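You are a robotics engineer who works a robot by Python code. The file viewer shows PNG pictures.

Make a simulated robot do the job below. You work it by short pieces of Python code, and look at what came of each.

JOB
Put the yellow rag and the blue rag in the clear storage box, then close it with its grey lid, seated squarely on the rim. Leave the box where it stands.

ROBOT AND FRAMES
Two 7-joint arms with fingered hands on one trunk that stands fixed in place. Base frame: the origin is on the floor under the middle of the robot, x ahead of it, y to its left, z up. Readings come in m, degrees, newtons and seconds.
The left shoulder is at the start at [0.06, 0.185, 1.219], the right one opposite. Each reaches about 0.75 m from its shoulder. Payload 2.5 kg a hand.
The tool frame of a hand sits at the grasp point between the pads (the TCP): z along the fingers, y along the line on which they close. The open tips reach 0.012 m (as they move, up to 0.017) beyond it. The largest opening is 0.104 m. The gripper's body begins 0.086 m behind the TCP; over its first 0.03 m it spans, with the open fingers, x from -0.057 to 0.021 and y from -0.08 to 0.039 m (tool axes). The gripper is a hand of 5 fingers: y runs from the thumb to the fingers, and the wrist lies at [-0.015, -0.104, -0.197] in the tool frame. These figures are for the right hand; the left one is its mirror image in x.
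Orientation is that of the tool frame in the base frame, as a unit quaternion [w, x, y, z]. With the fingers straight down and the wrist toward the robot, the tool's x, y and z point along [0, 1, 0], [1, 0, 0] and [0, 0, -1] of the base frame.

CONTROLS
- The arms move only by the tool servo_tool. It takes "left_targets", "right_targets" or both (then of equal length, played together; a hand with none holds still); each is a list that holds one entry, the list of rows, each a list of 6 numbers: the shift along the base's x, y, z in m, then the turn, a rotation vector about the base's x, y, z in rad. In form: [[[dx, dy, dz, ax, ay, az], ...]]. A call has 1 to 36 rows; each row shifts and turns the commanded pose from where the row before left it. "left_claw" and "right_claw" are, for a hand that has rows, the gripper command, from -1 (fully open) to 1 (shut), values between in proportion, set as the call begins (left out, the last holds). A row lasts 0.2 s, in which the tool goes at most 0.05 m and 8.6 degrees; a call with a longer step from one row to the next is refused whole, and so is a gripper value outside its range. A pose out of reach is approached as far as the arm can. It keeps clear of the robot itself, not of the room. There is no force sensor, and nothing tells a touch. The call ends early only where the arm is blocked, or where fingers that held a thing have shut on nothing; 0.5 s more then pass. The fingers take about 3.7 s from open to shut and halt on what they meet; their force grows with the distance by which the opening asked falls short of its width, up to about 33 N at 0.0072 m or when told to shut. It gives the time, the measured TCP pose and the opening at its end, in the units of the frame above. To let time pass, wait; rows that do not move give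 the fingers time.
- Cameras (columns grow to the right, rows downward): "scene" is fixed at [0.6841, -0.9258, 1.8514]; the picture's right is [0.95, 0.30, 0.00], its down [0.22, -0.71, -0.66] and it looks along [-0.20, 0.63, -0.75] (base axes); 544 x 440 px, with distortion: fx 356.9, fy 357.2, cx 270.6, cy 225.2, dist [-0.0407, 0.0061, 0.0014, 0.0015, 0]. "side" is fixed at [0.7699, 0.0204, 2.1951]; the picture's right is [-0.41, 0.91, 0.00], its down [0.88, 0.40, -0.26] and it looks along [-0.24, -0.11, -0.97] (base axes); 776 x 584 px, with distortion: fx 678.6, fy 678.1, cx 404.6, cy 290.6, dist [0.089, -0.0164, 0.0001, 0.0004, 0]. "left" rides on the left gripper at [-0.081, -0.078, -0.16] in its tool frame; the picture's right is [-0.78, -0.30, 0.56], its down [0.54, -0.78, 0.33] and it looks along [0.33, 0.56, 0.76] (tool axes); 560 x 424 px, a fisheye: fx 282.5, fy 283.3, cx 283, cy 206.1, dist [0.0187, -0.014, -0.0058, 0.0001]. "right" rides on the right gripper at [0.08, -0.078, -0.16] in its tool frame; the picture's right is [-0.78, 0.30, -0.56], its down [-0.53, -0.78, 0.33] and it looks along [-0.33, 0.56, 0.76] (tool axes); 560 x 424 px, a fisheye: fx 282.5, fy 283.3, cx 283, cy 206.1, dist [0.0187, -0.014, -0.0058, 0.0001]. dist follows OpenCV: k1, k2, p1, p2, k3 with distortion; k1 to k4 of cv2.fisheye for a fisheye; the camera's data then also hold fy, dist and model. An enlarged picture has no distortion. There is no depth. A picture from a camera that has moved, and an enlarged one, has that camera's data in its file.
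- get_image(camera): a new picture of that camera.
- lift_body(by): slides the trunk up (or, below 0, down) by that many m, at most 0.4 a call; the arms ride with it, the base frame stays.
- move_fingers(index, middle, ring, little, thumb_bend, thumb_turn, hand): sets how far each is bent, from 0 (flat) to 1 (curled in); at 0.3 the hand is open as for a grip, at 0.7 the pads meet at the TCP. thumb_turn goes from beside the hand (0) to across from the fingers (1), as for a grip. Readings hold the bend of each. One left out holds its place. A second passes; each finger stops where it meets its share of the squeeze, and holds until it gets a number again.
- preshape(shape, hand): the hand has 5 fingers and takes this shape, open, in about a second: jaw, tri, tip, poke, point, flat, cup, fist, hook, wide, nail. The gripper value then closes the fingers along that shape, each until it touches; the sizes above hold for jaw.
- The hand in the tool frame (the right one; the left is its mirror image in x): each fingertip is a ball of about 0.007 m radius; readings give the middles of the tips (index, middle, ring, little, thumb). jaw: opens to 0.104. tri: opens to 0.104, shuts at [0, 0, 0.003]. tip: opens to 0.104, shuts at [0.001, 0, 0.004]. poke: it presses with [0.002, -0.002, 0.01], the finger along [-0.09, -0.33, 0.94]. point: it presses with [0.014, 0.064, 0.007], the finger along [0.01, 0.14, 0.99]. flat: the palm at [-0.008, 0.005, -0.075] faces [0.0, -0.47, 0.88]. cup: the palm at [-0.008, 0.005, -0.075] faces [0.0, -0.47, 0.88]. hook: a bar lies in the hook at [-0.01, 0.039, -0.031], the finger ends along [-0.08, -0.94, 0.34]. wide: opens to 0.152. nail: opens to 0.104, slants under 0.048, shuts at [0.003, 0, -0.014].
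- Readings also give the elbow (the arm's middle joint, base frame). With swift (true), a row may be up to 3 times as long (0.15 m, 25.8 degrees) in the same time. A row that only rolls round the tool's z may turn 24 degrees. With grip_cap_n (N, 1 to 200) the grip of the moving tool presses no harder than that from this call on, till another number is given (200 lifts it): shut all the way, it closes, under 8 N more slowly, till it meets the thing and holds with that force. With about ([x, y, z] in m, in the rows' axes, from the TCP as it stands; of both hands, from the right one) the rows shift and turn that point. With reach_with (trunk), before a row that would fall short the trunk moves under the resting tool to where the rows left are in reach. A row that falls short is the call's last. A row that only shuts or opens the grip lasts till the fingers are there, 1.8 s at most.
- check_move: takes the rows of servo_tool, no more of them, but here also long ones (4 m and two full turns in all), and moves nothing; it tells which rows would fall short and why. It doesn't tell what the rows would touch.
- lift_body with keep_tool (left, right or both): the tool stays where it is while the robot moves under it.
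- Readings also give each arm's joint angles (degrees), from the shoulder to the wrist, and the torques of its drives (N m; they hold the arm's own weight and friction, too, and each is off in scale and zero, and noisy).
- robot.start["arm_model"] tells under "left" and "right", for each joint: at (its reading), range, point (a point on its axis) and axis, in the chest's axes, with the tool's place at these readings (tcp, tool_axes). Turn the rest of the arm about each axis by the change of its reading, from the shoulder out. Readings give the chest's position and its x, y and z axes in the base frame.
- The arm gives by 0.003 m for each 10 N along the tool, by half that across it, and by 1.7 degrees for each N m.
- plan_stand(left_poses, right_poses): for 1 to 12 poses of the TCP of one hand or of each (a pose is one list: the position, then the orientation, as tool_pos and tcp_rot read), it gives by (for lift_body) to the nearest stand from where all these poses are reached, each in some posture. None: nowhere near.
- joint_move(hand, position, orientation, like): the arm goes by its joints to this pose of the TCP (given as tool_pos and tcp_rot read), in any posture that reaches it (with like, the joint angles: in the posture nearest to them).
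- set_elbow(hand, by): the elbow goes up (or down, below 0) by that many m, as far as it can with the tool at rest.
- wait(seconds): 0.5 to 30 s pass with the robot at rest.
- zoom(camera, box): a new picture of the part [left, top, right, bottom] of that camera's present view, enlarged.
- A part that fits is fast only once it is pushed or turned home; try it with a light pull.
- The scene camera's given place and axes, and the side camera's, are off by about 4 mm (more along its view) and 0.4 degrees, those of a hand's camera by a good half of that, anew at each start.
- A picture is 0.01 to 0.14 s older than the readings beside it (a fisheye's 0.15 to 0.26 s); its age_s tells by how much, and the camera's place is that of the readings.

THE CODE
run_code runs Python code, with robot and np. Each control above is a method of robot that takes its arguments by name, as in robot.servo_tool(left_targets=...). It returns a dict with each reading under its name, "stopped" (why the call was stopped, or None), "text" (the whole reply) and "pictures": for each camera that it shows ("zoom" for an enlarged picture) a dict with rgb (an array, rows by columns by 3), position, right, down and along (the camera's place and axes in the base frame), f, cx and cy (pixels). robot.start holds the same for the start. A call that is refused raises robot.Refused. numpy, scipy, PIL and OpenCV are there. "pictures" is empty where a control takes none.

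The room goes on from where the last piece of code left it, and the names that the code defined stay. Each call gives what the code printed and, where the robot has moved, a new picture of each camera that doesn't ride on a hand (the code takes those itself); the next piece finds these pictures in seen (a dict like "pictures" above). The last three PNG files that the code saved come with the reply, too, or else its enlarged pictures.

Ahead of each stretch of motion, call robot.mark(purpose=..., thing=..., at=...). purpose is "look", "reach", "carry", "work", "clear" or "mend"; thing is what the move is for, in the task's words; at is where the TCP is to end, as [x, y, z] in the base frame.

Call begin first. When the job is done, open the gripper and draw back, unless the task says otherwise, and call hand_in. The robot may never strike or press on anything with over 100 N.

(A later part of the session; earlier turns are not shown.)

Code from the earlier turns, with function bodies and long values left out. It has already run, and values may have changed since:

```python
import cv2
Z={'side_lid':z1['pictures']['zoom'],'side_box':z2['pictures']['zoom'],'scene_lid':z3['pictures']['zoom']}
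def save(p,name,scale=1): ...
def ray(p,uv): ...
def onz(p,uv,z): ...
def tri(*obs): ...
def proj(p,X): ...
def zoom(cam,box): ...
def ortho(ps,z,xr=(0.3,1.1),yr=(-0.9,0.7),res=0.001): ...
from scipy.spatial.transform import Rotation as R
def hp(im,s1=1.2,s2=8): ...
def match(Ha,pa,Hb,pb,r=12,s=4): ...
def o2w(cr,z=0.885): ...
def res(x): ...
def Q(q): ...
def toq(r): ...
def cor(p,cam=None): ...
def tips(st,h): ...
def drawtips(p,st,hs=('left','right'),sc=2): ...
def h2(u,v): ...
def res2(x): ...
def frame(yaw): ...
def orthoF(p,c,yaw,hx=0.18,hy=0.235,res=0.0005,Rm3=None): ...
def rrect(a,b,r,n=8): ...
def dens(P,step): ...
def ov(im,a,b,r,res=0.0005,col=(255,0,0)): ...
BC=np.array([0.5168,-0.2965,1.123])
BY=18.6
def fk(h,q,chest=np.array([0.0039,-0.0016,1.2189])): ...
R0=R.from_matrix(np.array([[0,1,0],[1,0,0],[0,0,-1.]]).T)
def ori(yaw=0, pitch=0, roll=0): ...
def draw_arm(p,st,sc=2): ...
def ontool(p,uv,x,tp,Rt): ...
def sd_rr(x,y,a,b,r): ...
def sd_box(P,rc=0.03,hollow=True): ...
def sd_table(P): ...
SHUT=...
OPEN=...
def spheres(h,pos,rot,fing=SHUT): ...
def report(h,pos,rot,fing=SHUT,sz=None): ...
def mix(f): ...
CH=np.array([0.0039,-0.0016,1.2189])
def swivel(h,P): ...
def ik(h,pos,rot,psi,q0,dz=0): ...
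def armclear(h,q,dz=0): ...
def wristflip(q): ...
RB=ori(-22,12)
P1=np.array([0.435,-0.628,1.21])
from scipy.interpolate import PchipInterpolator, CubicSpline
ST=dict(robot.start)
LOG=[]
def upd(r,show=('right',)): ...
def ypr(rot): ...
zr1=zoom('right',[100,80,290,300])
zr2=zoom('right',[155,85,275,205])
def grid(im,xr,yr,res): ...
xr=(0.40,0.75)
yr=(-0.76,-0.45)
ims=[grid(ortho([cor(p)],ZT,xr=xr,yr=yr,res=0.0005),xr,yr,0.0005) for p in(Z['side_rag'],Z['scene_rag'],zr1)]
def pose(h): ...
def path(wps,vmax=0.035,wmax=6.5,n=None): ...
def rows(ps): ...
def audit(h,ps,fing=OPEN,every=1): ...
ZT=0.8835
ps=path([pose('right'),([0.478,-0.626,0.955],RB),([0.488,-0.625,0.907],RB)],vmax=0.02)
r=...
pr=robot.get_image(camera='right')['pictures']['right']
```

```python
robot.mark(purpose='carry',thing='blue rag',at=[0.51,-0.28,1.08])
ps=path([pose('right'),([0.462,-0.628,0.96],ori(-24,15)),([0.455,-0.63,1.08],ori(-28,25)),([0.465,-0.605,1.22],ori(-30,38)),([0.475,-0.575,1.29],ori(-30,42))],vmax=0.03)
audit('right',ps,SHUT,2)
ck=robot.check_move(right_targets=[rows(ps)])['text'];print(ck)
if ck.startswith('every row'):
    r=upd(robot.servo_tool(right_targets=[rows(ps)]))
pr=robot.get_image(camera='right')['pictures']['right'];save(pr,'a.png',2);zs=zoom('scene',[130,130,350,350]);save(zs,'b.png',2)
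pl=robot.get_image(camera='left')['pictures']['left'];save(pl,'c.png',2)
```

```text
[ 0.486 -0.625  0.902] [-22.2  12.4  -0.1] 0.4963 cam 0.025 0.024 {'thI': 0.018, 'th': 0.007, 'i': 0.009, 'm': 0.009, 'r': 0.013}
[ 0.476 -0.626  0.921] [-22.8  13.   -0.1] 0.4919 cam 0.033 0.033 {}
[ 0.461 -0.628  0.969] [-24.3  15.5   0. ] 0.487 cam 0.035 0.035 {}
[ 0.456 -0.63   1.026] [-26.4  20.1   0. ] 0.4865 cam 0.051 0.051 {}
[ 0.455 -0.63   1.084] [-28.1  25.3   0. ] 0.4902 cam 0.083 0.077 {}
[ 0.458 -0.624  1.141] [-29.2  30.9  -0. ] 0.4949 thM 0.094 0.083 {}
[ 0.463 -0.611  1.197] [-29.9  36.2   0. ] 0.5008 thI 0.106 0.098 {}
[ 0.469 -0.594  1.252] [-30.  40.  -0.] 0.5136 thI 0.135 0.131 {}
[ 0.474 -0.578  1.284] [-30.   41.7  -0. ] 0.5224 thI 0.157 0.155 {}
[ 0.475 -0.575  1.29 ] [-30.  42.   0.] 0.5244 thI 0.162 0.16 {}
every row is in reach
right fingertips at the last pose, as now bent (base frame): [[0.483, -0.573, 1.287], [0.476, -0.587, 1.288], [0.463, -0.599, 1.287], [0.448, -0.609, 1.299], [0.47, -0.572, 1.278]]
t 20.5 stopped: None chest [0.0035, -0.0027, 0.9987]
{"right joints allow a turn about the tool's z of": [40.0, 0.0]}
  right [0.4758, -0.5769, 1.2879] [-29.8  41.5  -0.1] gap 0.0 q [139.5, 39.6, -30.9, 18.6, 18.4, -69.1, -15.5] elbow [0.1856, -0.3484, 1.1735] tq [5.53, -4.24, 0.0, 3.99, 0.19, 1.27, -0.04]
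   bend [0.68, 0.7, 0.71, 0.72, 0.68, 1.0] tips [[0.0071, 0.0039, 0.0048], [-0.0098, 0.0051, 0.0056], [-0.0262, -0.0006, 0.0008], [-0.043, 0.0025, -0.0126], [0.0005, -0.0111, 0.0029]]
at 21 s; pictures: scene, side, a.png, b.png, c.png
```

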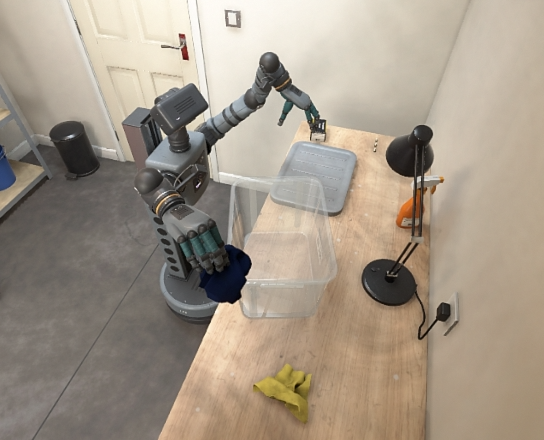

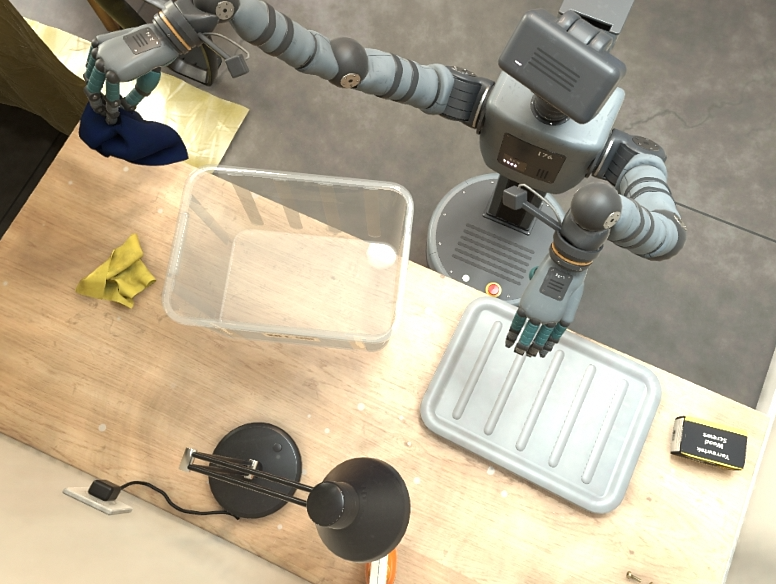

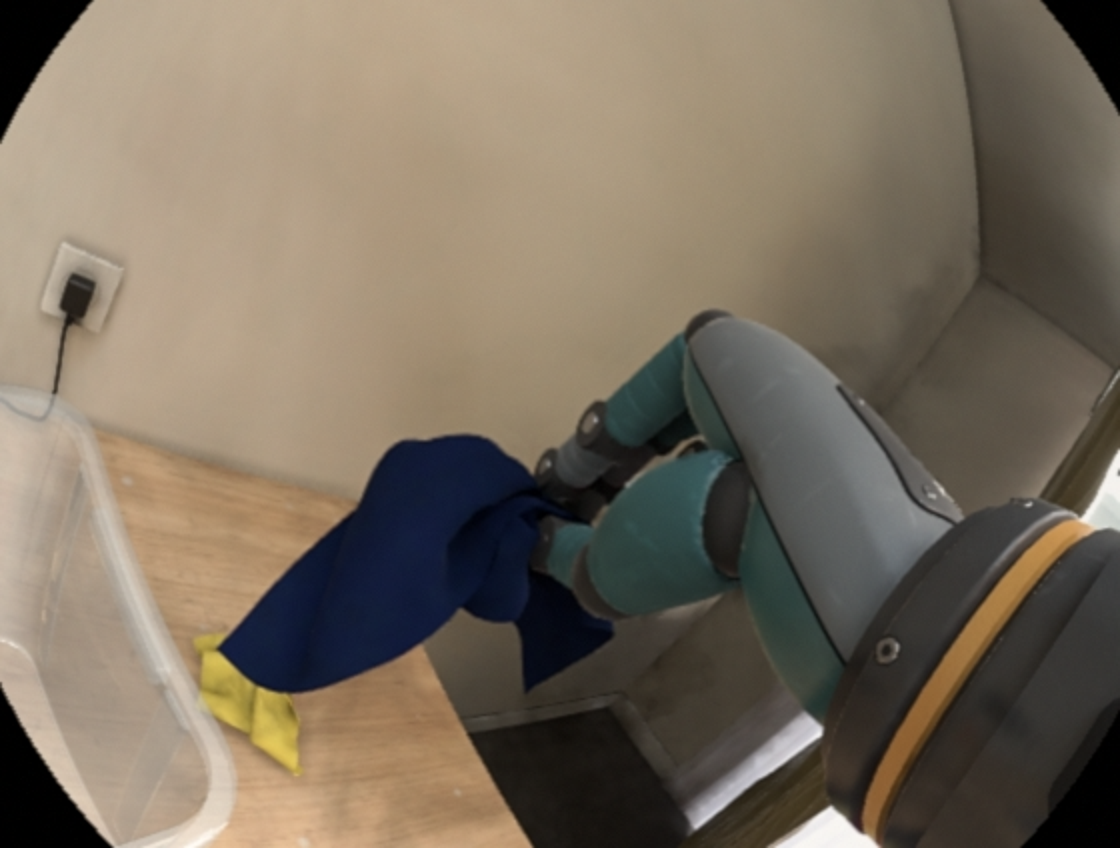

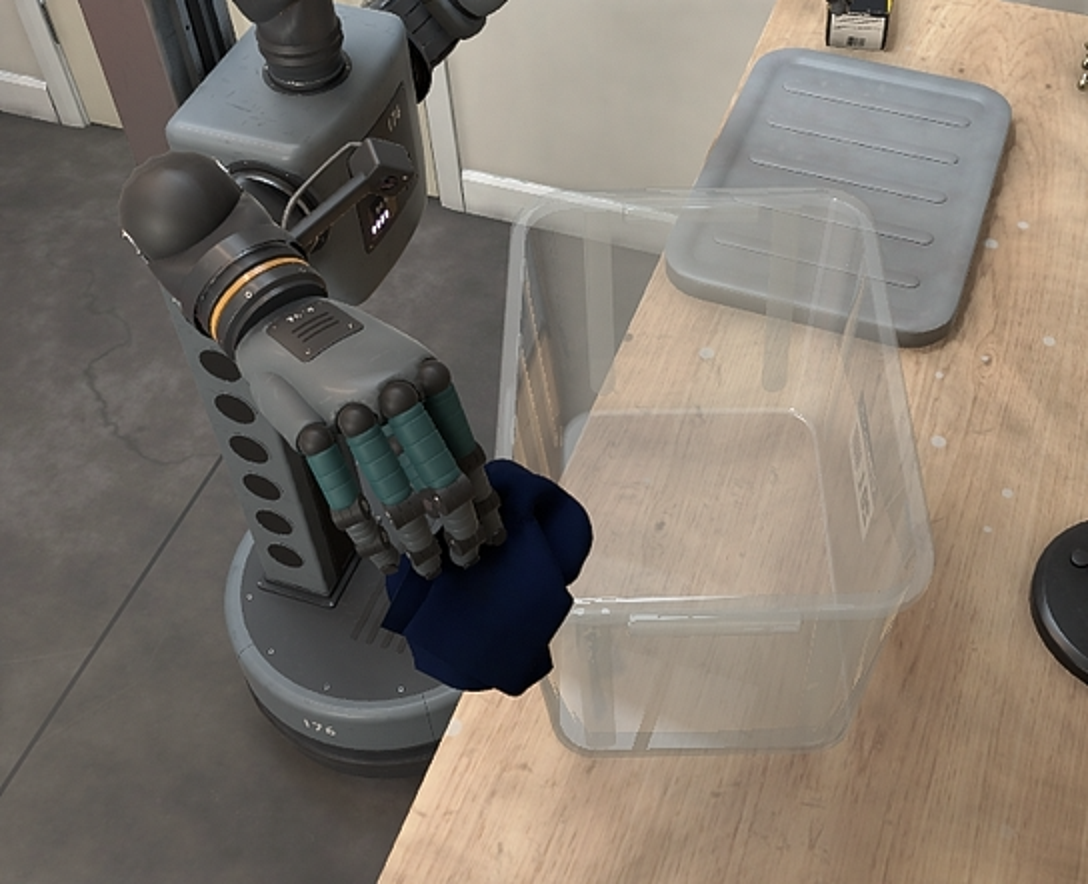

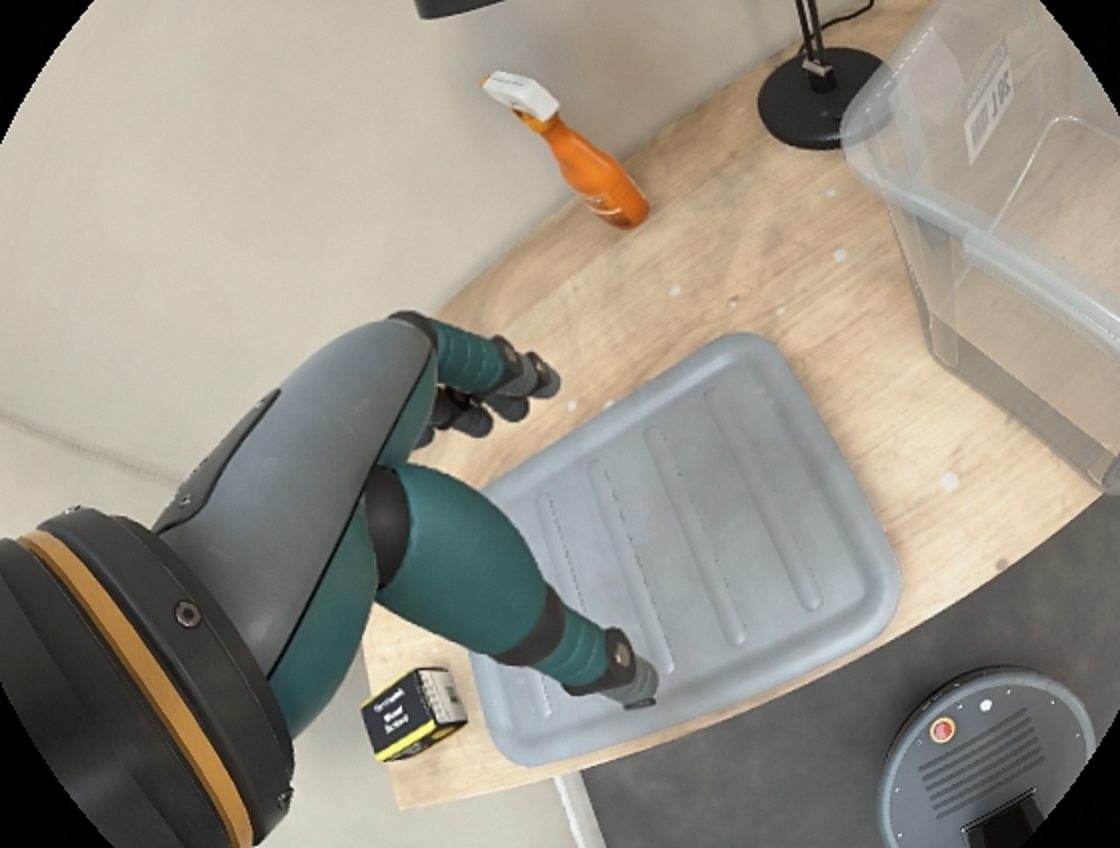

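```python
print(tri((cor(seen['side'],'side'),(187,158)),(cor(pr,'right'),(110,325))))
def dzz(): return ST['chest position'][2]-CH[2]
def sw(h): return swivel(h,fk(h,ST[h+'_joint angles'])[0])
print([round(swivel('right',fk('right',l['right_joint angles'])[0])) for l in LOG])
for p,rot in (([0.53,-0.35,1.08],ori(-5,10)),([0.53,-0.37,1.06],ori(-5,8)),([0.535,-0.37,1.08],ori(-10,12)),([0.535,-0.36,1.06],ori(0,8)),([0.53,-0.36,1.10],ori(-10,15))):
    print(p,report('right',p,rot,OPEN,0.9987))
    for psi in (-10,10,30):
        q,e=ik('right',np.array(p),rot,psi,[97,49,-42,76,59,-104,17],dzz());print('  ',psi,q.round(),round(e,1),armclear('right',q,dzz()))
```

```text
(array([ 0.4707, -0.4829,  1.2144]), [0.0001591802931255631, 0.00015918029312558807])
[26, 28, 40, 41, -7]
[0.53, -0.35, 1.08] {'reach': 0.4522, 'W': array([ 0.392, -0.353,  1.256]), 'box': ('F2', np.float64(0.056), np.float64(0.056)), 'tab': {}}
   -10 [  90.   26.    1.   70.   16. -115.   -9.] 2.8 (-0.008, 0.11)
   10 [  91.   32.   -9.   70.   28. -113.   -2.] 0.0 (0.003, 0.118)
   30 [  95.   43.  -28.   71.   47. -106.    8.] 0.0 (0.022, 0.145)
[0.53, -0.37, 1.06] {'reach': 0.4564, 'W': array([ 0.398, -0.374,  1.241]), 'box': ('F2', np.float64(0.04), np.float64(0.04)), 'tab': {}}
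   -10 [  89.   24.    8.   69.    9. -115.  -15.] 0.5 (-0.011, 0.103)
   10 [  89.   35.   -8.   69.   29. -112.   -4.] 0.0 (0.002, 0.114)
   30 [  93.   45.  -27.   69.   48. -104.    5.] 0.0 (0.02, 0.142)
[0.535, -0.37, 1.08] {'reach': 0.4515, 'W': array([ 0.391, -0.36 ,  1.251]), 'box': ('l', np.float64(0.037), np.float64(0.037)), 'tab': {}}
   -10 [  90.   22.    8.   71.    4. -113.  -13.] 0.0 (-0.012, 0.105)
   10 [  90.   33.   -8.   71.   25. -110.   -0.] 0.0 (0.005, 0.116)
   30 [  94.   44.  -28.   71.   44. -104.   10.] 0.0 (0.023, 0.144)
[0.535, -0.36, 1.06] {'reach': 0.4613, 'W': array([ 0.404, -0.375,  1.241]), 'box': ('F2', np.float64(0.043), np.float64(0.043)), 'tab': {}}
   -10 [  90.   24.    9.   67.   11. -115.  -18.] 0.0 (-0.014, 0.105)
   10 [  90.   34.   -8.   67.   32. -111.   -7.] 0.0 (-0.001, 0.116)
   30 [  94.   44.  -28.   67.   51. -103.    2.] 0.0 (0.017, 0.143)
[0.53, -0.36, 1.1] {'reach': 0.4444, 'W': array([ 0.378, -0.348,  1.264]), 'box': ('l', np.float64(0.05), np.float64(0.05)), 'tab': {}}
   -10 [  91.   21.    8.   74.    4. -114.  -11.] 0.0 (-0.008, 0.11)
   10 [  91.   33.   -9.   74.   25. -111.    1.] 0.0 (0.011, 0.121)
   30 [  96.   44.  -28.   74.   44. -104.   12.] 0.0 (0.032, 0.149)
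at 21 s; pictures: none, as the robot has not moved
```

```python
P2=np.array([0.515,-0.35,1.235]);R2=ori(-10,24)
q0=np.array(ST['right_joint angles'])
q2,e=ik('right',P2,R2,75,[140,45,-90,60,70,-75,15],dzz());print(q2.round(),e,report('right',P2,R2,SHUT,0.9987))
for t in np.linspace(0,1,6):
    q=q0+(q2-q0)*t;P,A,tp_,Rm=fk('right',q,CH+[0,0,dzz()]);print('  ',tp_.round(3),P[3].round(3),report('right',tp_,R.from_matrix(Rm))['box'],armclear('right',q,dzz()))
for p,rot in (([0.525,-0.33,1.02],ori(-5,0)),([0.53,-0.33,1.0],ori(-5,-3)),([0.53,-0.34,1.04],ori(-5,4))):
    print(p,report('right',p,rot,OPEN,0.9987))
    for psi in (40,60,80,100):
        q,e=ik('right',np.array(p),rot,psi,q2,dzz());print('  ',psi,q.round(),round(e,1),armclear('right',q,dzz()))
```

```text
[147.  43. -99.  52.  87. -81.  15.] 3.345831145912988e-12 {'reach': 0.4899, 'W': array([ 0.339, -0.334,  1.373]), 'box': ('thI', np.float64(0.137), np.float64(0.137)), 'tab': {}}
   [ 0.471 -0.574  1.292] [ 0.186 -0.349  1.174] ('thI', np.float64(0.165), np.float64(0.162)) (0.149, 0.279)
   [ 0.471 -0.538  1.326] [ 0.184 -0.349  1.176] ('th', np.float64(0.189), np.float64(0.189)) (0.152, 0.28)
   [ 0.48 -0.49  1.34] [ 0.182 -0.349  1.177] ('th', np.float64(0.202), np.float64(0.202)) (0.153, 0.281)
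   [ 0.494 -0.439  1.329] [ 0.181 -0.35   1.177] ('thI', np.float64(0.198), np.float64(0.198)) (0.155, 0.282)
   [ 0.508 -0.39   1.293] [ 0.179 -0.351  1.177] ('thI', np.float64(0.174), np.float64(0.174)) (0.154, 0.282)
   [ 0.515 -0.35   1.235] [ 0.177 -0.354  1.176] ('thI', np.float64(0.137), np.float64(0.137)) (0.146, 0.282)
[0.525, -0.33, 1.02] {'reach': 0.4467, 'W': array([ 0.42 , -0.336,  1.217]), 'box': ('F', np.float64(0.035), np.float64(0.035)), 'tab': {}}
   40 [  91.   45.  -35.   73.   54. -107.   14.] 0.0 (-0.009, 0.133)
   60 [104.  52. -61.  73.  71. -97.  20.] 0.0 (0.009, 0.176)
   80 [123.  55. -93.  73.  87. -85.  22.] 0.0 (0.025, 0.223)
   100 [ 141.   51. -124.   73.  103.  -73.   21.] 0.0 (0.038, 0.259)
[0.53, -0.33, 1.0] {'reach': 0.4526, 'W': array([ 0.435, -0.337,  1.202]), 'box': ('F', np.float64(0.036), np.float64(0.036)), 'tab': {}}
   40 [  89.   43.  -34.   70.   52. -107.   13.] 0.0 (-0.025, 0.125)
   60 [101.  51. -60.  70.  70. -97.  19.] 0.0 (-0.009, 0.166)
   80 [119.  54. -90.  70.  86. -85.  21.] 0.0 (0.008, 0.21)
   100 [ 136.   51. -121.   70.  102.  -74.   20.] 0.0 (0.021, 0.244)
[0.53, -0.34, 1.04] {'reach': 0.4492, 'W': array([ 0.411, -0.345,  1.23 ]), 'box': ('F2', np.float64(0.04), np.float64(0.04)), 'tab': {}}
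   40 [  94.   46.  -36.   72.   54. -104.   13.] 0.0 (0.006, 0.143)
   60 [107.  53. -63.  72.  71. -94.  18.] 0.0 (0.023, 0.186)
   80 [126.  56. -95.  72.  87. -82.  21.] 0.0 (0.039, 0.234)
   100 [ 144.   51. -126.   72.  104.  -70.   19.] 0.0 (0.051, 0.269)
at 21 s; pictures: none, as the robot has not moved
```

```python
robot.mark(purpose='carry',thing='blue rag',at=[0.52,-0.325,1.04])
r=upd(robot.joint_move(hand='right',position=P2.tolist(),orientation=toq(R2),like=[152,42,-108,52,92,-77,16]))
print(sw('right'))
if not r['stopped'] and sw('right')>55:
    ps=path([pose('right'),([0.518,-0.335,1.14],ori(-7,13)),([0.52,-0.325,1.05],ori(-5,4))],vmax=0.03)
    audit('right',ps,OPEN,3)
    ck=robot.check_move(right_targets=[rows(ps)])['text'];print(ck)
    if ck.startswith('every row'):
        r=upd(robot.servo_tool(right_targets=[rows(ps)]))
    print(sw('right'),armclear('right',ST['right_joint angles'],dzz()))
pr=robot.get_image(camera='right')['pictures']['right'];save(pr,'a.png',2)
```

```text
Traceback (most recent call last):
  File "code21", line 2, in <module>
    r=upd(robot.joint_move(hand='right',position=P2.tolist(),orientation=toq(R2),like=[152,42,-108,52,92,-77,16]))
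          ~~~~~~~~~~~~~~~~^^^^^^^^^^^^^^^^^^^^^^^^^^^^^^^^^^^^^^^^^^^^^^^^^^^^^^^^^^^^^^^^^^^^^^^^^^^^^^^^^^^^^^^
Refused: it found no way there; nothing moved
at 21 s; pictures: scene, side
```

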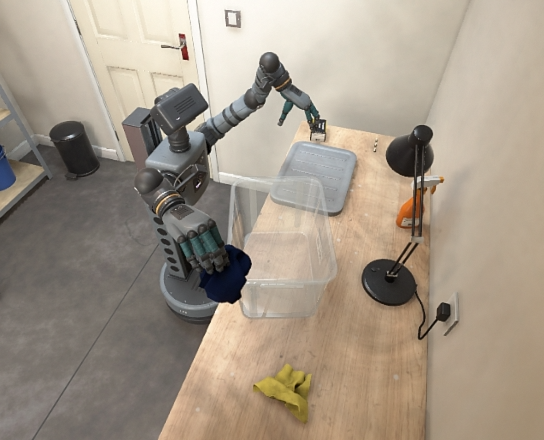

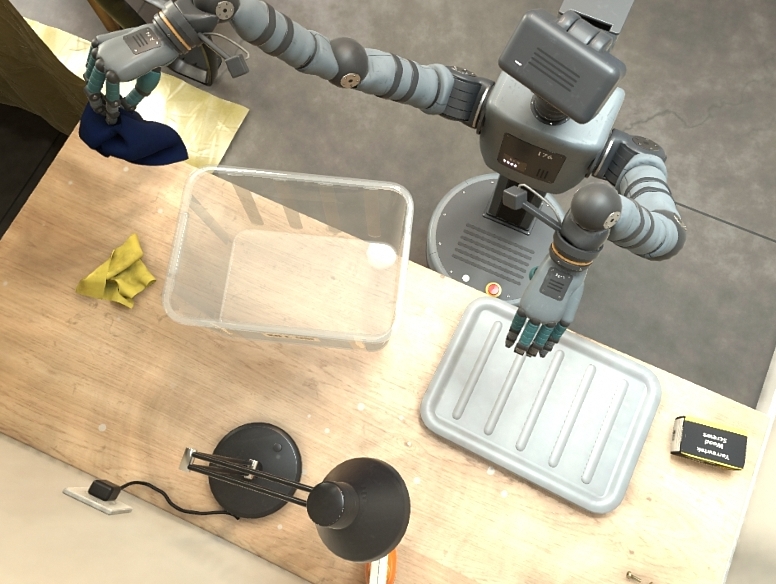

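```python
ps=path([pose('right'),([0.49,-0.47,1.275],ori(-20,35)),([0.508,-0.36,1.23],ori(-10,24)),([0.513,-0.338,1.17],ori(-7,17))],vmax=0.03)
audit('right',ps,SHUT,3)
for psi in(-20,0,20):
    q,e=ik('right',ps[-1][0],ps[-1][1],psi,[97,49,-42,76,59,-104,17],dzz());print('  ',psi,q.round(),round(e,1),armclear('right',q,dzz()))
ck=robot.check_move(right_targets=[rows(ps)])['text'];print(ck)
if ck.startswith('every row'):
    r=upd(robot.servo_tool(right_targets=[rows(ps)]))
print(sw('right'),armclear('right',ST['right_joint angles'],dzz()))
```

```text
[ 0.476 -0.577  1.288] [-29.8  41.5  -0.1] 0.5263 thI 0.161 0.158 {}
[ 0.481 -0.533  1.285] [-25.8  39.2  -0. ] 0.5155 th 0.149 0.149 {}
[ 0.494 -0.447  1.27 ] [-17.9  33.2  -0. ] 0.499 th 0.142 0.142 {}
[ 0.507 -0.366  1.236] [-10.7  25.2  -0. ] 0.4864 thI 0.13 0.13 {}
[ 0.513 -0.339  1.177] [-7.2 17.7  0. ] 0.4684 thI 0.1 0.1 {}
[ 0.513 -0.338  1.17 ] [-7. 17.  0.] 0.4661 thI 0.096 0.096 {}
   -20 [ 107.   12.   16.   64.  -12. -115.  -21.] 2.6 (-0.003, 0.174)
   0 [ 105.   26.   -7.   64.   18. -115.   -4.] 0.0 (0.023, 0.17)
   20 [ 109.   36.  -26.   64.   38. -110.    6.] 0.0 (0.049, 0.186)
every row is in reach
right fingertips at the last pose, as now bent (base frame): [[0.519, -0.331, 1.167], [0.518, -0.348, 1.167], [0.51, -0.364, 1.169], [0.506, -0.379, 1.183], [0.504, -0.336, 1.164]]
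t 24.4 stopped: None chest [0.0037, -0.0012, 0.9979]
{"right joints allow a turn about the tool's z of": [80.0, -40.0]}
  right [0.5135, -0.3358, 1.169] [-6.9 17.4  0.2] gap 0.0 q [108.0, 35.5, -24.1, 66.2, 37.3, -110.7, 6.3] elbow [0.2666, -0.3346, 1.0841] tq [7.61, -1.01, 1.85, 1.63, -0.05, 0.98, -0.02]
   bend [0.69, 0.7, 0.72, 0.72, 0.68, 1.0] tips [[0.0071, 0.0039, 0.0048], [-0.0106, 0.0034, 0.005], [-0.0262, -0.0006, 0.0008], [-0.043, 0.0025, -0.0126], [0.0015, -0.0121, 0.0035]]
18.62943491619611 (0.048, 0.183)
at 25 s; pictures: scene, side
```

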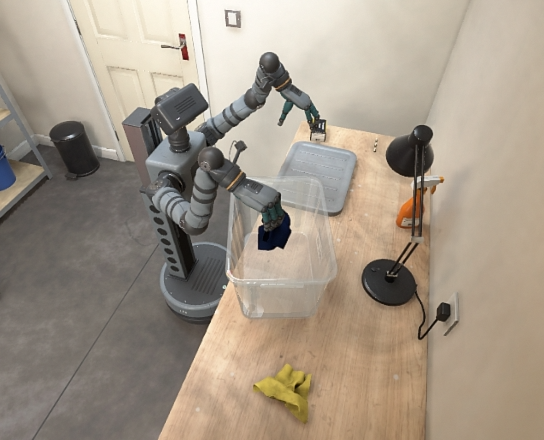

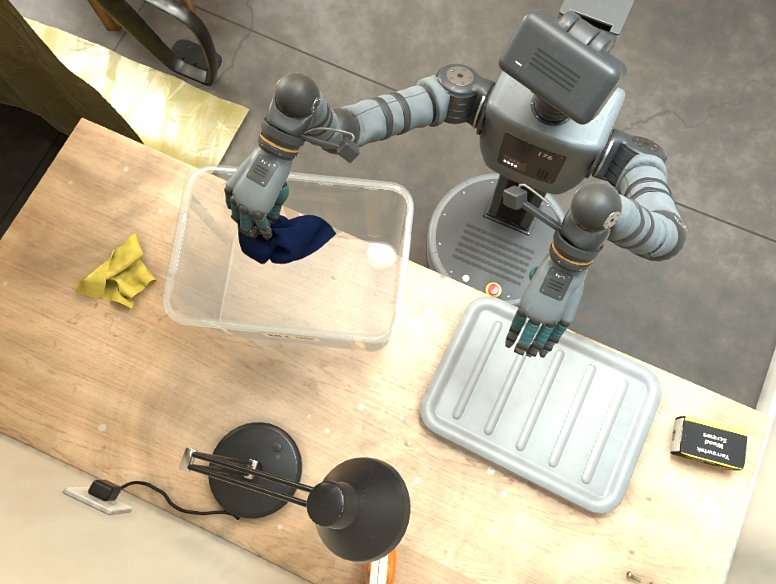

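```python
r=upd(robot.set_elbow(hand='right',by=0.085));print(sw('right'))
psi=sw('right')
zt=1.04 if psi>65 else 1.07 if psi>45 else 1.11
ps=path([pose('right'),([0.518,-0.325,zt],ori(-5,4+(zt-1.04)*100))],vmax=0.03)
audit('right',ps,OPEN,3)
ck=robot.check_move(right_targets=[rows(ps)])['text'];print(ck)
if ck.startswith('every row'):
    r=upd(robot.servo_tool(right_targets=[rows(ps)]))
print(sw('right'),armclear('right',ST['right_joint angles'],dzz()))
```

```text
t 27.1 stopped: None chest [0.0033, -0.0018, 0.9976]
  right [0.5137, -0.3359, 1.1696] [-7.  17.3  0.1] gap 0.0 q [154.0, 47.6, -118.4, 65.9, 99.4, -75.2, 20.1] elbow [0.1535, -0.3728, 1.1695] tq [5.51, -3.04, 5.09, -2.19, -0.26, 1.01, -0.04]
   bend [0.69, 0.7, 0.72, 0.72, 0.68, 1.0] tips [[0.0071, 0.0039, 0.0048], [-0.0106, 0.0034, 0.005], [-0.0262, -0.0006, 0.0008], [-0.043, 0.0025, -0.0126], [0.0015, -0.0121, 0.0035]]
90.14528049942169
[ 0.514 -0.336  1.17 ] [-7.  17.3  0.1] 0.4654 th 0.06 0.06 {}
[ 0.515 -0.333  1.131] [-6.4 13.3  0. ] 0.454 thI 0.055 0.055 {}
[ 0.517 -0.327  1.059] [-5.3  6.  -0. ] 0.4382 F2 0.045 0.045 {}
[ 0.518 -0.325  1.04 ] [-5.  4.  0.] 0.4353 F2 0.035 0.035 {}
every row is in reach
right fingertips at the last pose, as now bent (base frame): [[0.522, -0.319, 1.036], [0.521, -0.336, 1.036], [0.515, -0.353, 1.04], [0.515, -0.369, 1.054], [0.506, -0.324, 1.037]]
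t 29.6 stopped: None chest [0.0042, -0.0017, 0.9979]
{"right joints allow a turn about the tool's z of": [100.0, -60.0]}
  right [0.5165, -0.3265, 1.0407] [-4.9  3.9 -0.3] gap 0.0 q [143.3, 54.6, -118.9, 78.3, 97.8, -74.6, 24.7] elbow [0.1698, -0.3949, 1.1285] tq [6.52, -2.93, 5.85, -1.92, -0.29, 0.76, -0.05]
   bend [0.69, 0.7, 0.72, 0.72, 0.68, 1.0] tips [[0.0071, 0.0039, 0.0048], [-0.0106, 0.0034, 0.005], [-0.0262, -0.0006, 0.0008], [-0.043, 0.0025, -0.0126], [0.0015, -0.0121, 0.0035]]
94.19434069857799 (0.056, 0.269)
at 30 s; pictures: scene, side
```

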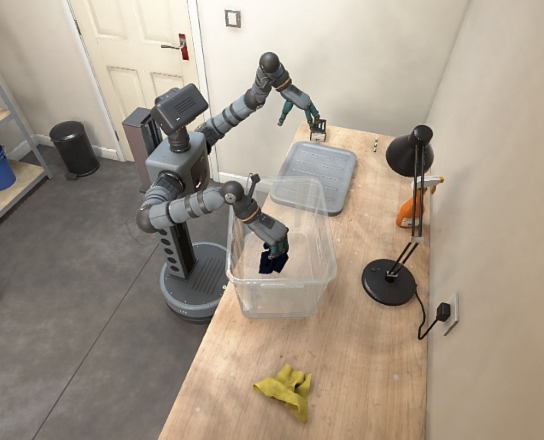

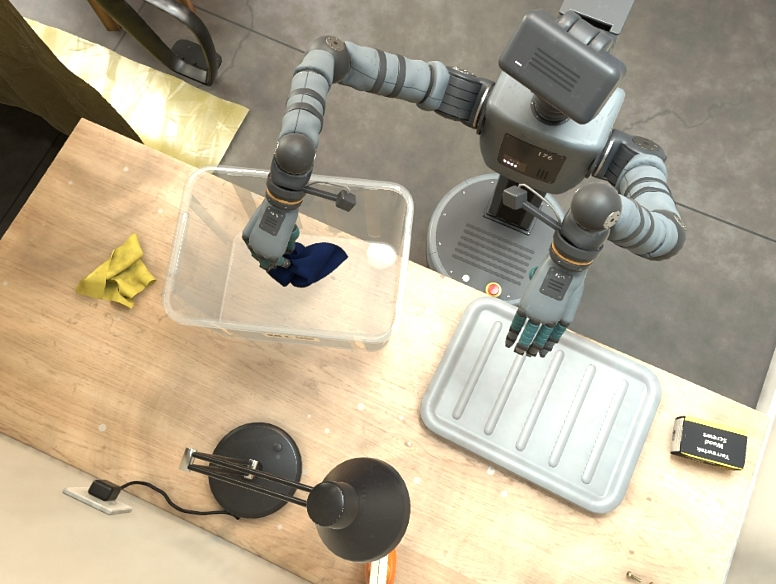

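```python
robot.mark(purpose='clear',thing='blue rag',at=ST['right_tool_pos'])
r=upd(robot.move_fingers(hand='right',index=0.3,middle=0.3,ring=0.3,little=0.3,thumb_bend=0.65))
pr=robot.get_image(camera='right')['pictures']['right'];save(pr,'a.png',2)
def curfing(h='right'):
    t=np.array(ST[h+'_fingertips'])*[1 if h=='right' else -1,1,1]
    return [(k,t[i],0.007) for i,k in enumerate(('i','m','r','l','th'))]
HALF=curfing()+[('thI',[0,-0.025,-0.012],0.008),('thM',[0.003,-0.032,-0.047],0.010),('thm',[0.003,-0.032,-0.068],0.014)]
for tx,ty in ((0.588,-0.64),(0.595,-0.635),(0.585,-0.648)):
  for pit,roll in((28,25),(33,25),(38,25),(42,25),(30,30),(35,30),(40,30),(35,35)):
    for yaw in np.arange(-50,30,0.5):
        rot=ori(yaw,pit,roll);n,P,r_=spheres('right',[tx,ty,0],rot,HALF);z=ZT+0.001-(P[:,2]-r_).min()
        rp=report('right',[tx,ty,z],rot,HALF,0.998)
        n,P,r_=spheres('right',[tx,ty,z],rot,HALF);ex,ey=frame(BY)
        if rp['box'][1]>=0.015 and sd_rr((P[3]-BC)@ex,(P[3]-BC)@ey,0.12,0.175,0.03)>0: print(tx,ty,pit,roll,yaw,round(z,4),rp['reach'],rp['W'],float(rp['box'][2]),P[n.index('m')],P[n.index('th')]);break
```

```text
t 32.0 stopped: None chest [0.0041, -0.0017, 0.9979]
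  right [0.5178, -0.3268, 1.0401] [-4.9  3.9 -0.3] gap 0.0586 q [143.2, 54.5, -118.8, 77.9, 97.9, -74.7, 24.4] elbow [0.1698, -0.3949, 1.1285] tq [5.99, -3.07, 6.05, -2.14, -0.23, 0.81, -0.04]
   bend [0.3, 0.3, 0.3, 0.3, 0.65, 1.0] tips [[0.0061, 0.0576, 0.0034], [-0.011, 0.0584, 0.0041], [-0.0278, 0.0586, 0.0006], [-0.0432, 0.0569, -0.019], [-0.0039, -0.0144, 0.0017]]
0.588 -0.64 28 25 -30.5 0.9006 0.5357 [ 0.395 -0.604  1.008] 0.009 [ 0.6239 -0.6844  0.9176] [ 0.5777 -0.634   0.8915]
0.588 -0.64 33 25 -27.5 0.9015 0.5304 [ 0.388 -0.603  0.994] 0.005 [ 0.6233 -0.6831  0.9226] [ 0.5783 -0.6345  0.8915]
0.588 -0.64 38 25 -25.5 0.9024 0.5244 [ 0.382 -0.599  0.979] 0.004 [ 0.6216 -0.6824  0.9274] [ 0.579  -0.6349  0.8915]
0.588 -0.64 42 25 -24.5 0.903 0.5194 [ 0.378 -0.595  0.966] 0.003 [ 0.6195 -0.6821  0.931 ] [ 0.5797 -0.6351  0.8915]
0.588 -0.64 30 30 -33.5 0.901 0.5268 [ 0.39  -0.596  0.996] 0.008 [ 0.6195 -0.6877  0.9177] [ 0.5788 -0.6328  0.8915]
0.588 -0.64 35 30 -30.5 0.9018 0.5219 [ 0.384 -0.594  0.982] 0.004 [ 0.6188 -0.6867  0.9224] [ 0.5794 -0.6333  0.8915]
0.588 -0.64 40 30 -28.0 0.9026 0.5175 [ 0.38  -0.591  0.968] 0.003 [ 0.6173 -0.6858  0.9269] [ 0.5801 -0.6337  0.8915]
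0.588 -0.64 35 35 -34.0 0.9016 0.5165 [ 0.384 -0.587  0.976] 0.005 [ 0.6149 -0.6899  0.92  ] [ 0.5803 -0.632   0.8915]
0.595 -0.635 28 25 -28.0 0.9006 0.5419 [ 0.401 -0.607  1.008] 0.01 [ 0.6328 -0.6778  0.9176] [ 0.5845 -0.6294  0.8915]
0.595 -0.635 33 25 -25.0 0.9015 0.5368 [ 0.393 -0.607  0.994] 0.006 [ 0.6321 -0.6765  0.9226] [ 0.5851 -0.6299  0.8915]
0.595 -0.635 38 25 -23.0 0.9024 0.5309 [ 0.387 -0.603  0.979] 0.004 [ 0.6304 -0.6759  0.9274] [ 0.5858 -0.6303  0.8915]
0.595 -0.635 42 25 -22.0 0.903 0.526 [ 0.383 -0.599  0.966] 0.003 [ 0.6283 -0.6756  0.931 ] [ 0.5865 -0.6304  0.8915]
0.595 -0.635 30 30 -31.0 0.901 0.533 [ 0.396 -0.6    0.996] 0.009 [ 0.6286 -0.6813  0.9177] [ 0.5855 -0.6282  0.8915]
0.595 -0.635 35 30 -28.0 0.9018 0.5282 [ 0.39  -0.598  0.982] 0.005 [ 0.6278 -0.6803  0.9224] [ 0.5861 -0.6286  0.8915]
0.595 -0.635 40 30 -25.5 0.9026 0.5239 [ 0.385 -0.596  0.968] 0.003 [ 0.6263 -0.6795  0.9269] [ 0.5868 -0.629   0.8915]
0.595 -0.635 35 35 -31.5 0.9016 0.5227 [ 0.389 -0.591  0.976] 0.006 [ 0.6241 -0.6836  0.92  ] [ 0.587  -0.6273  0.8915]
0.585 -0.648 28 25 -34.5 0.9006 0.5315 [ 0.395 -0.598  1.008] 0.011 [ 0.6177 -0.6948  0.9176] [ 0.5752 -0.6413  0.8915]
0.585 -0.648 33 25 -31.0 0.9015 0.5269 [ 0.387 -0.599  0.994] 0.006 [ 0.6176 -0.6932  0.9226] [ 0.5756 -0.6419  0.8915]
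0.585 -0.648 38 25 -28.5 0.9024 0.5219 [ 0.381 -0.597  0.979] 0.004 [ 0.6163 -0.6921  0.9274] [ 0.5763 -0.6424  0.8915]
0.585 -0.648 42 25 -27.0 0.903 0.5181 [ 0.377 -0.594  0.966] 0.003 [ 0.6147 -0.6914  0.931 ] [ 0.577  -0.6427  0.8915]
0.585 -0.648 30 30 -37.5 0.901 0.5228 [ 0.391 -0.59   0.996] 0.009 [ 0.6131 -0.6978  0.9177] [ 0.5764 -0.6402  0.8915]
0.585 -0.648 35 30 -33.5 0.9018 0.5197 [ 0.384 -0.592  0.982] 0.005 [ 0.6133 -0.6962  0.9224] [ 0.5768 -0.6408  0.8915]
0.585 -0.648 40 30 -30.5 0.9026 0.5162 [ 0.379 -0.59   0.968] 0.004 [ 0.6123 -0.6951  0.9269] [ 0.5774 -0.6413  0.8915]
0.585 -0.648 35 35 -37.0 0.9016 0.5145 [ 0.384 -0.585  0.976] 0.006 [ 0.6093 -0.6992  0.92  ] [ 0.5778 -0.6396  0.8915]
at 32 s; pictures: scene, side, a.png
```

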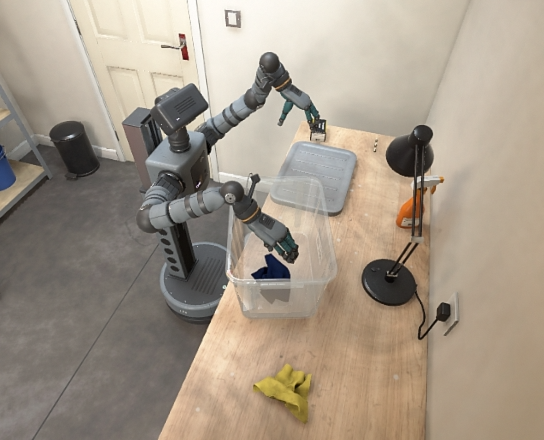

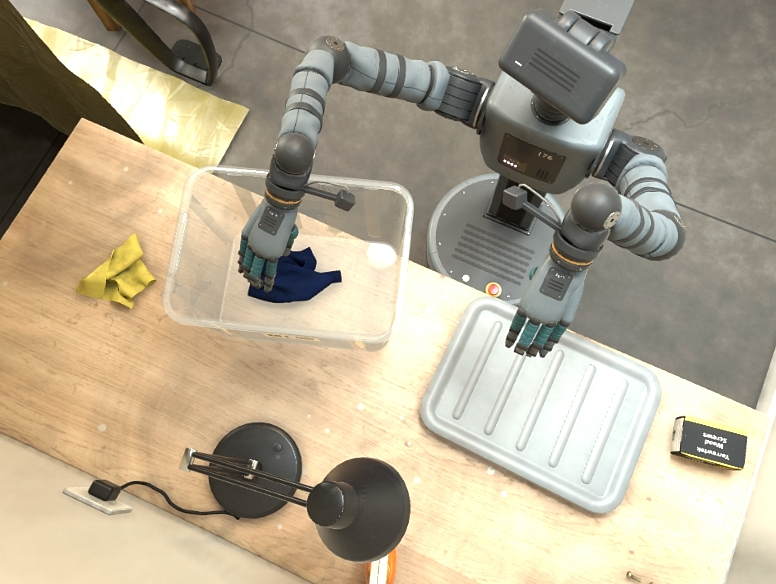

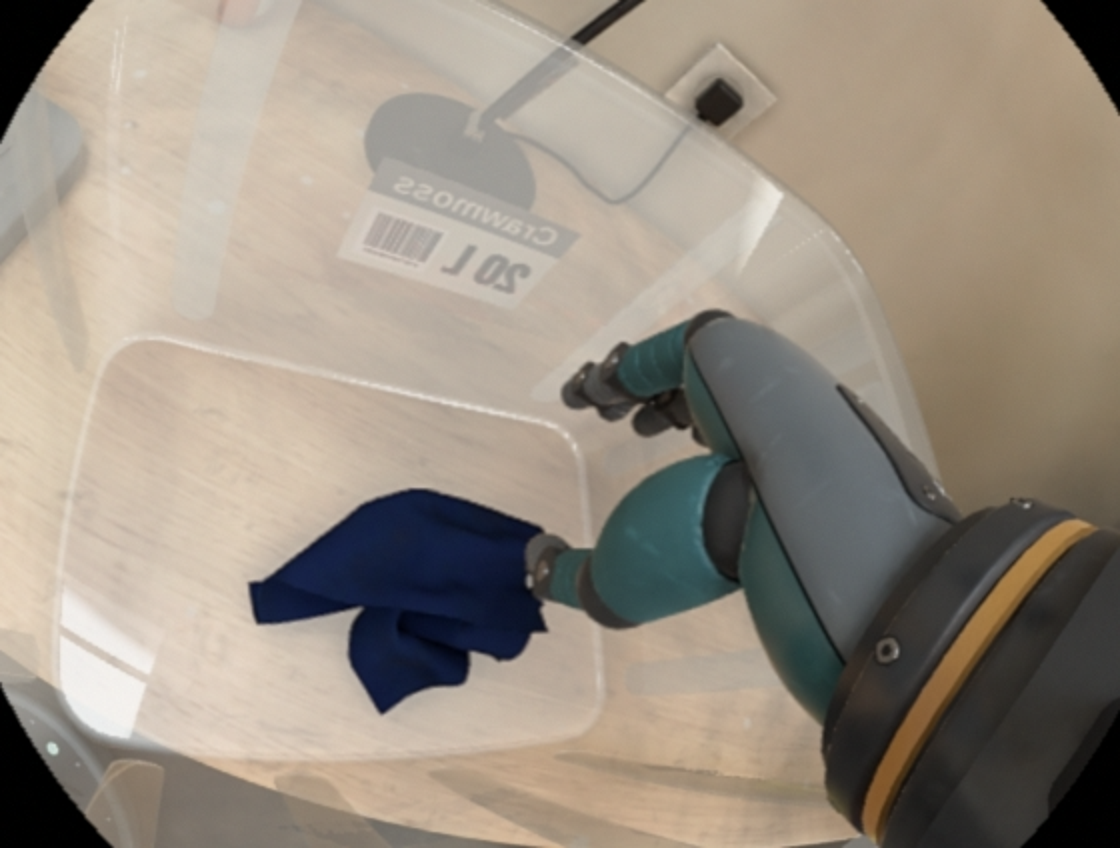

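```python
RY=ori(-31,34,31);PY=np.array([0.589,-0.639,0.902])
wp=[pose('right'),([0.512,-0.35,1.15],ori(-8,15)),([0.495,-0.48,1.19],ori(-20,26,5)),([0.475,-0.63,1.14],ori(-30,30,14)),([0.495,-0.655,1.0],ori(-32,32,25)),([0.553,-0.643,0.91],RY)]
ps=path(wp,vmax=0.035)
audit('right',ps,HALF+[OPEN[-1]],1)
print(len(ps),robot.check_move(right_targets=[rows(ps)])['text'])
ps2=path([ps[-1],(PY,RY)],vmax=0.02)
audit('right',ps2,HALF,2)
print(robot.check_move(right_targets=[rows(ps+ps2[1:])])['text'])
```

```text
[ 0.518 -0.327  1.04 ] [-4.9  3.9 -0.3] 0.4358 F2 0.035 0.035 {}
[ 0.518 -0.327  1.048] [-4.9  4.6 -0.4] 0.4376 F2 0.04 0.04 {}
[ 0.517 -0.328  1.065] [-5.   6.  -0.4] 0.4416 F2 0.05 0.05 {}
[ 0.516 -0.331  1.09 ] [-5.4  8.1 -0.5] 0.4483 F2 0.067 0.067 {}
[ 0.515 -0.338  1.123] [-6.4 11.3 -0.4] 0.4574 thM 0.076 0.076 {}
[ 0.512 -0.352  1.153] [-8.3 15.5  0.1] 0.4629 thI 0.079 0.079 {}
[ 0.507 -0.381  1.17 ] [-11.2  19.2   1.1] 0.4664 thI 0.076 0.076 {}
[ 0.503 -0.412  1.18 ] [-14.2  21.9   2.3] 0.4718 thI 0.072 0.072 {}
[ 0.499 -0.445  1.187] [-17.1  24.    3.5] 0.4783 thI 0.069 0.069 {}
[ 0.495 -0.478  1.19 ] [-19.8  25.9   4.9] 0.485 th 0.056 0.056 {}
[ 0.491 -0.511  1.188] [-22.2  27.2   6.4] 0.4918 th 0.049 0.049 {}
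[ 0.486 -0.544  1.181] [-24.4  28.1   7.9] 0.4994 th 0.049 0.048 {}
[ 0.481 -0.575  1.172] [-26.3  28.7   9.5] 0.5075 thI 0.061 0.055 {}
[ 0.477 -0.606  1.159] [-28.2  29.3  11.5] 0.5149 thI 0.079 0.071 {}
[ 0.475 -0.631  1.138] [-30.1  30.1  14.3] 0.5163 thI 0.097 0.088 {}
[ 0.477 -0.642  1.106] [-31.1  30.7  17.2] 0.5083 thM 0.1 0.089 {}
[ 0.481 -0.648  1.074] [-31.7  31.1  19.7] 0.5013 cam 0.087 0.086 {}
[ 0.487 -0.653  1.041] [-32.   31.4  22.1] 0.4961 cam 0.068 0.066 {}
[ 0.493 -0.655  1.008] [-32.   31.9  24.4] 0.4926 cam 0.057 0.054 {}
[ 0.504 -0.654  0.976] [-31.8  32.5  26.6] 0.4916 cam 0.052 0.047 {}
[ 0.521 -0.651  0.948] [-31.6  33.1  28.6] 0.4951 cam 0.049 0.043 {}
[ 0.537 -0.648  0.928] [-31.3  33.5  29.8] 0.4995 cam 0.045 0.036 {}
[ 0.547 -0.645  0.916] [-31.1  33.8  30.6] 0.503 cam 0.039 0.029 {'th': 0.015, 'thI': 0.021}
[ 0.553 -0.643  0.91 ] [-31.  34.  31.] 0.5049 cam 0.035 0.025 {'th': 0.009, 'thI': 0.015}
[ 0.553 -0.643  0.91 ] [-31.  34.  31.] 0.5049 cam 0.035 0.025 {'th': 0.009, 'thI': 0.015}
24 every row is in reach
right fingertips at the last pose, as now bent (base frame): [[0.59, -0.678, 0.94], [0.583, -0.69, 0.93], [0.574, -0.702, 0.924], [0.552, -0.714, 0.929], [0.544, -0.636, 0.9]]
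[ 0.553 -0.643  0.91 ] [-31.  34.  31.] 0.5049 cam 0.035 0.025 {'th': 0.009, 'thI': 0.015}
[ 0.565 -0.642  0.907] [-31.  34.  31.] 0.5108 cam 0.028 0.016 {'th': 0.007, 'thI': 0.012}
[ 0.585 -0.639  0.903] [-31.  34.  31.] 0.5212 cam 0.017 0.006 {'th': 0.002, 'thI': 0.008}
[ 0.589 -0.639  0.902] [-31.  34.  31.] 0.5234 cam 0.016 0.005 {'r': 0.025, 'th': 0.001, 'thI': 0.007}
every row is in reach
right fingertips at the last pose, as now bent (base frame): [[0.626, -0.674, 0.932], [0.619, -0.686, 0.922], [0.61, -0.698, 0.916], [0.588, -0.71, 0.921], [0.58, -0.632, 0.892]]
at 32 s; pictures: scene, side
```

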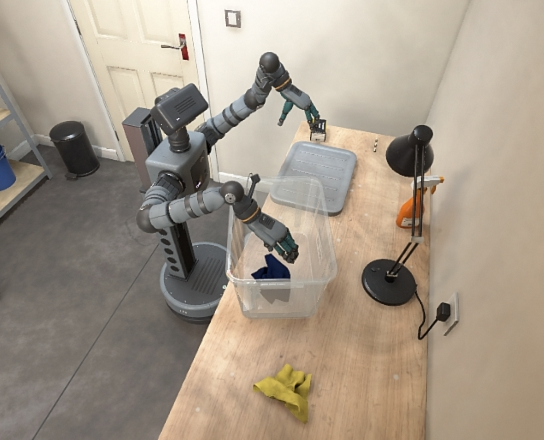

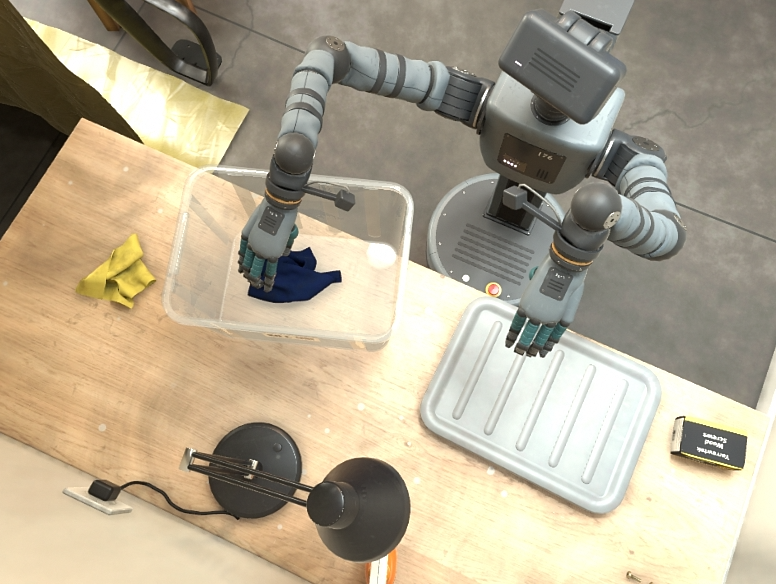

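```python
robot.mark(purpose='reach',thing='yellow rag',at=PY.tolist())
wp[-1]=([0.558,-0.641,0.915],RY)
ps=path(wp,vmax=0.035)
r=upd(robot.servo_tool(right_targets=[rows(ps)]));print(sw('right'),armclear('right',ST['right_joint angles'],dzz()))
pr=robot.get_image(camera='right')['pictures']['right'];save(pr,'a.png',2)
zs=zoom('scene',[165,270,325,430]);save(drawtips(cor(zs),ST),'b.png');zs2=zoom('side',[60,130,280,320]);save(drawtips(cor(zs2),ST),'c.png')
```

```text
t 37.6 stopped: None chest [0.0038, -0.0019, 0.9985]
{"right joints allow a turn about the tool's z of": [0.0, 0.0]}
  right [0.5567, -0.6402, 0.9147] [-31.1  34.   31. ] gap 0.0584 q [100.8, 75.8, -106.7, 44.3, 134.5, -17.2, -7.5] elbow [0.142, -0.4439, 1.0097] tq [5.95, -0.95, 5.13, -0.8, 0.13, 1.03, -0.06]
   bend [0.3, 0.3, 0.3, 0.3, 0.65, 1.0] tips [[0.0056, 0.0596, 0.0029], [-0.011, 0.0584, 0.0041], [-0.0278, 0.0586, 0.0006], [-0.0432, 0.0569, -0.019], [-0.0039, -0.0144, 0.0017]]
96.6554868485644 (0.113, 0.084)
at 38 s; pictures: scene, side, a.png, b.png, c.png
```

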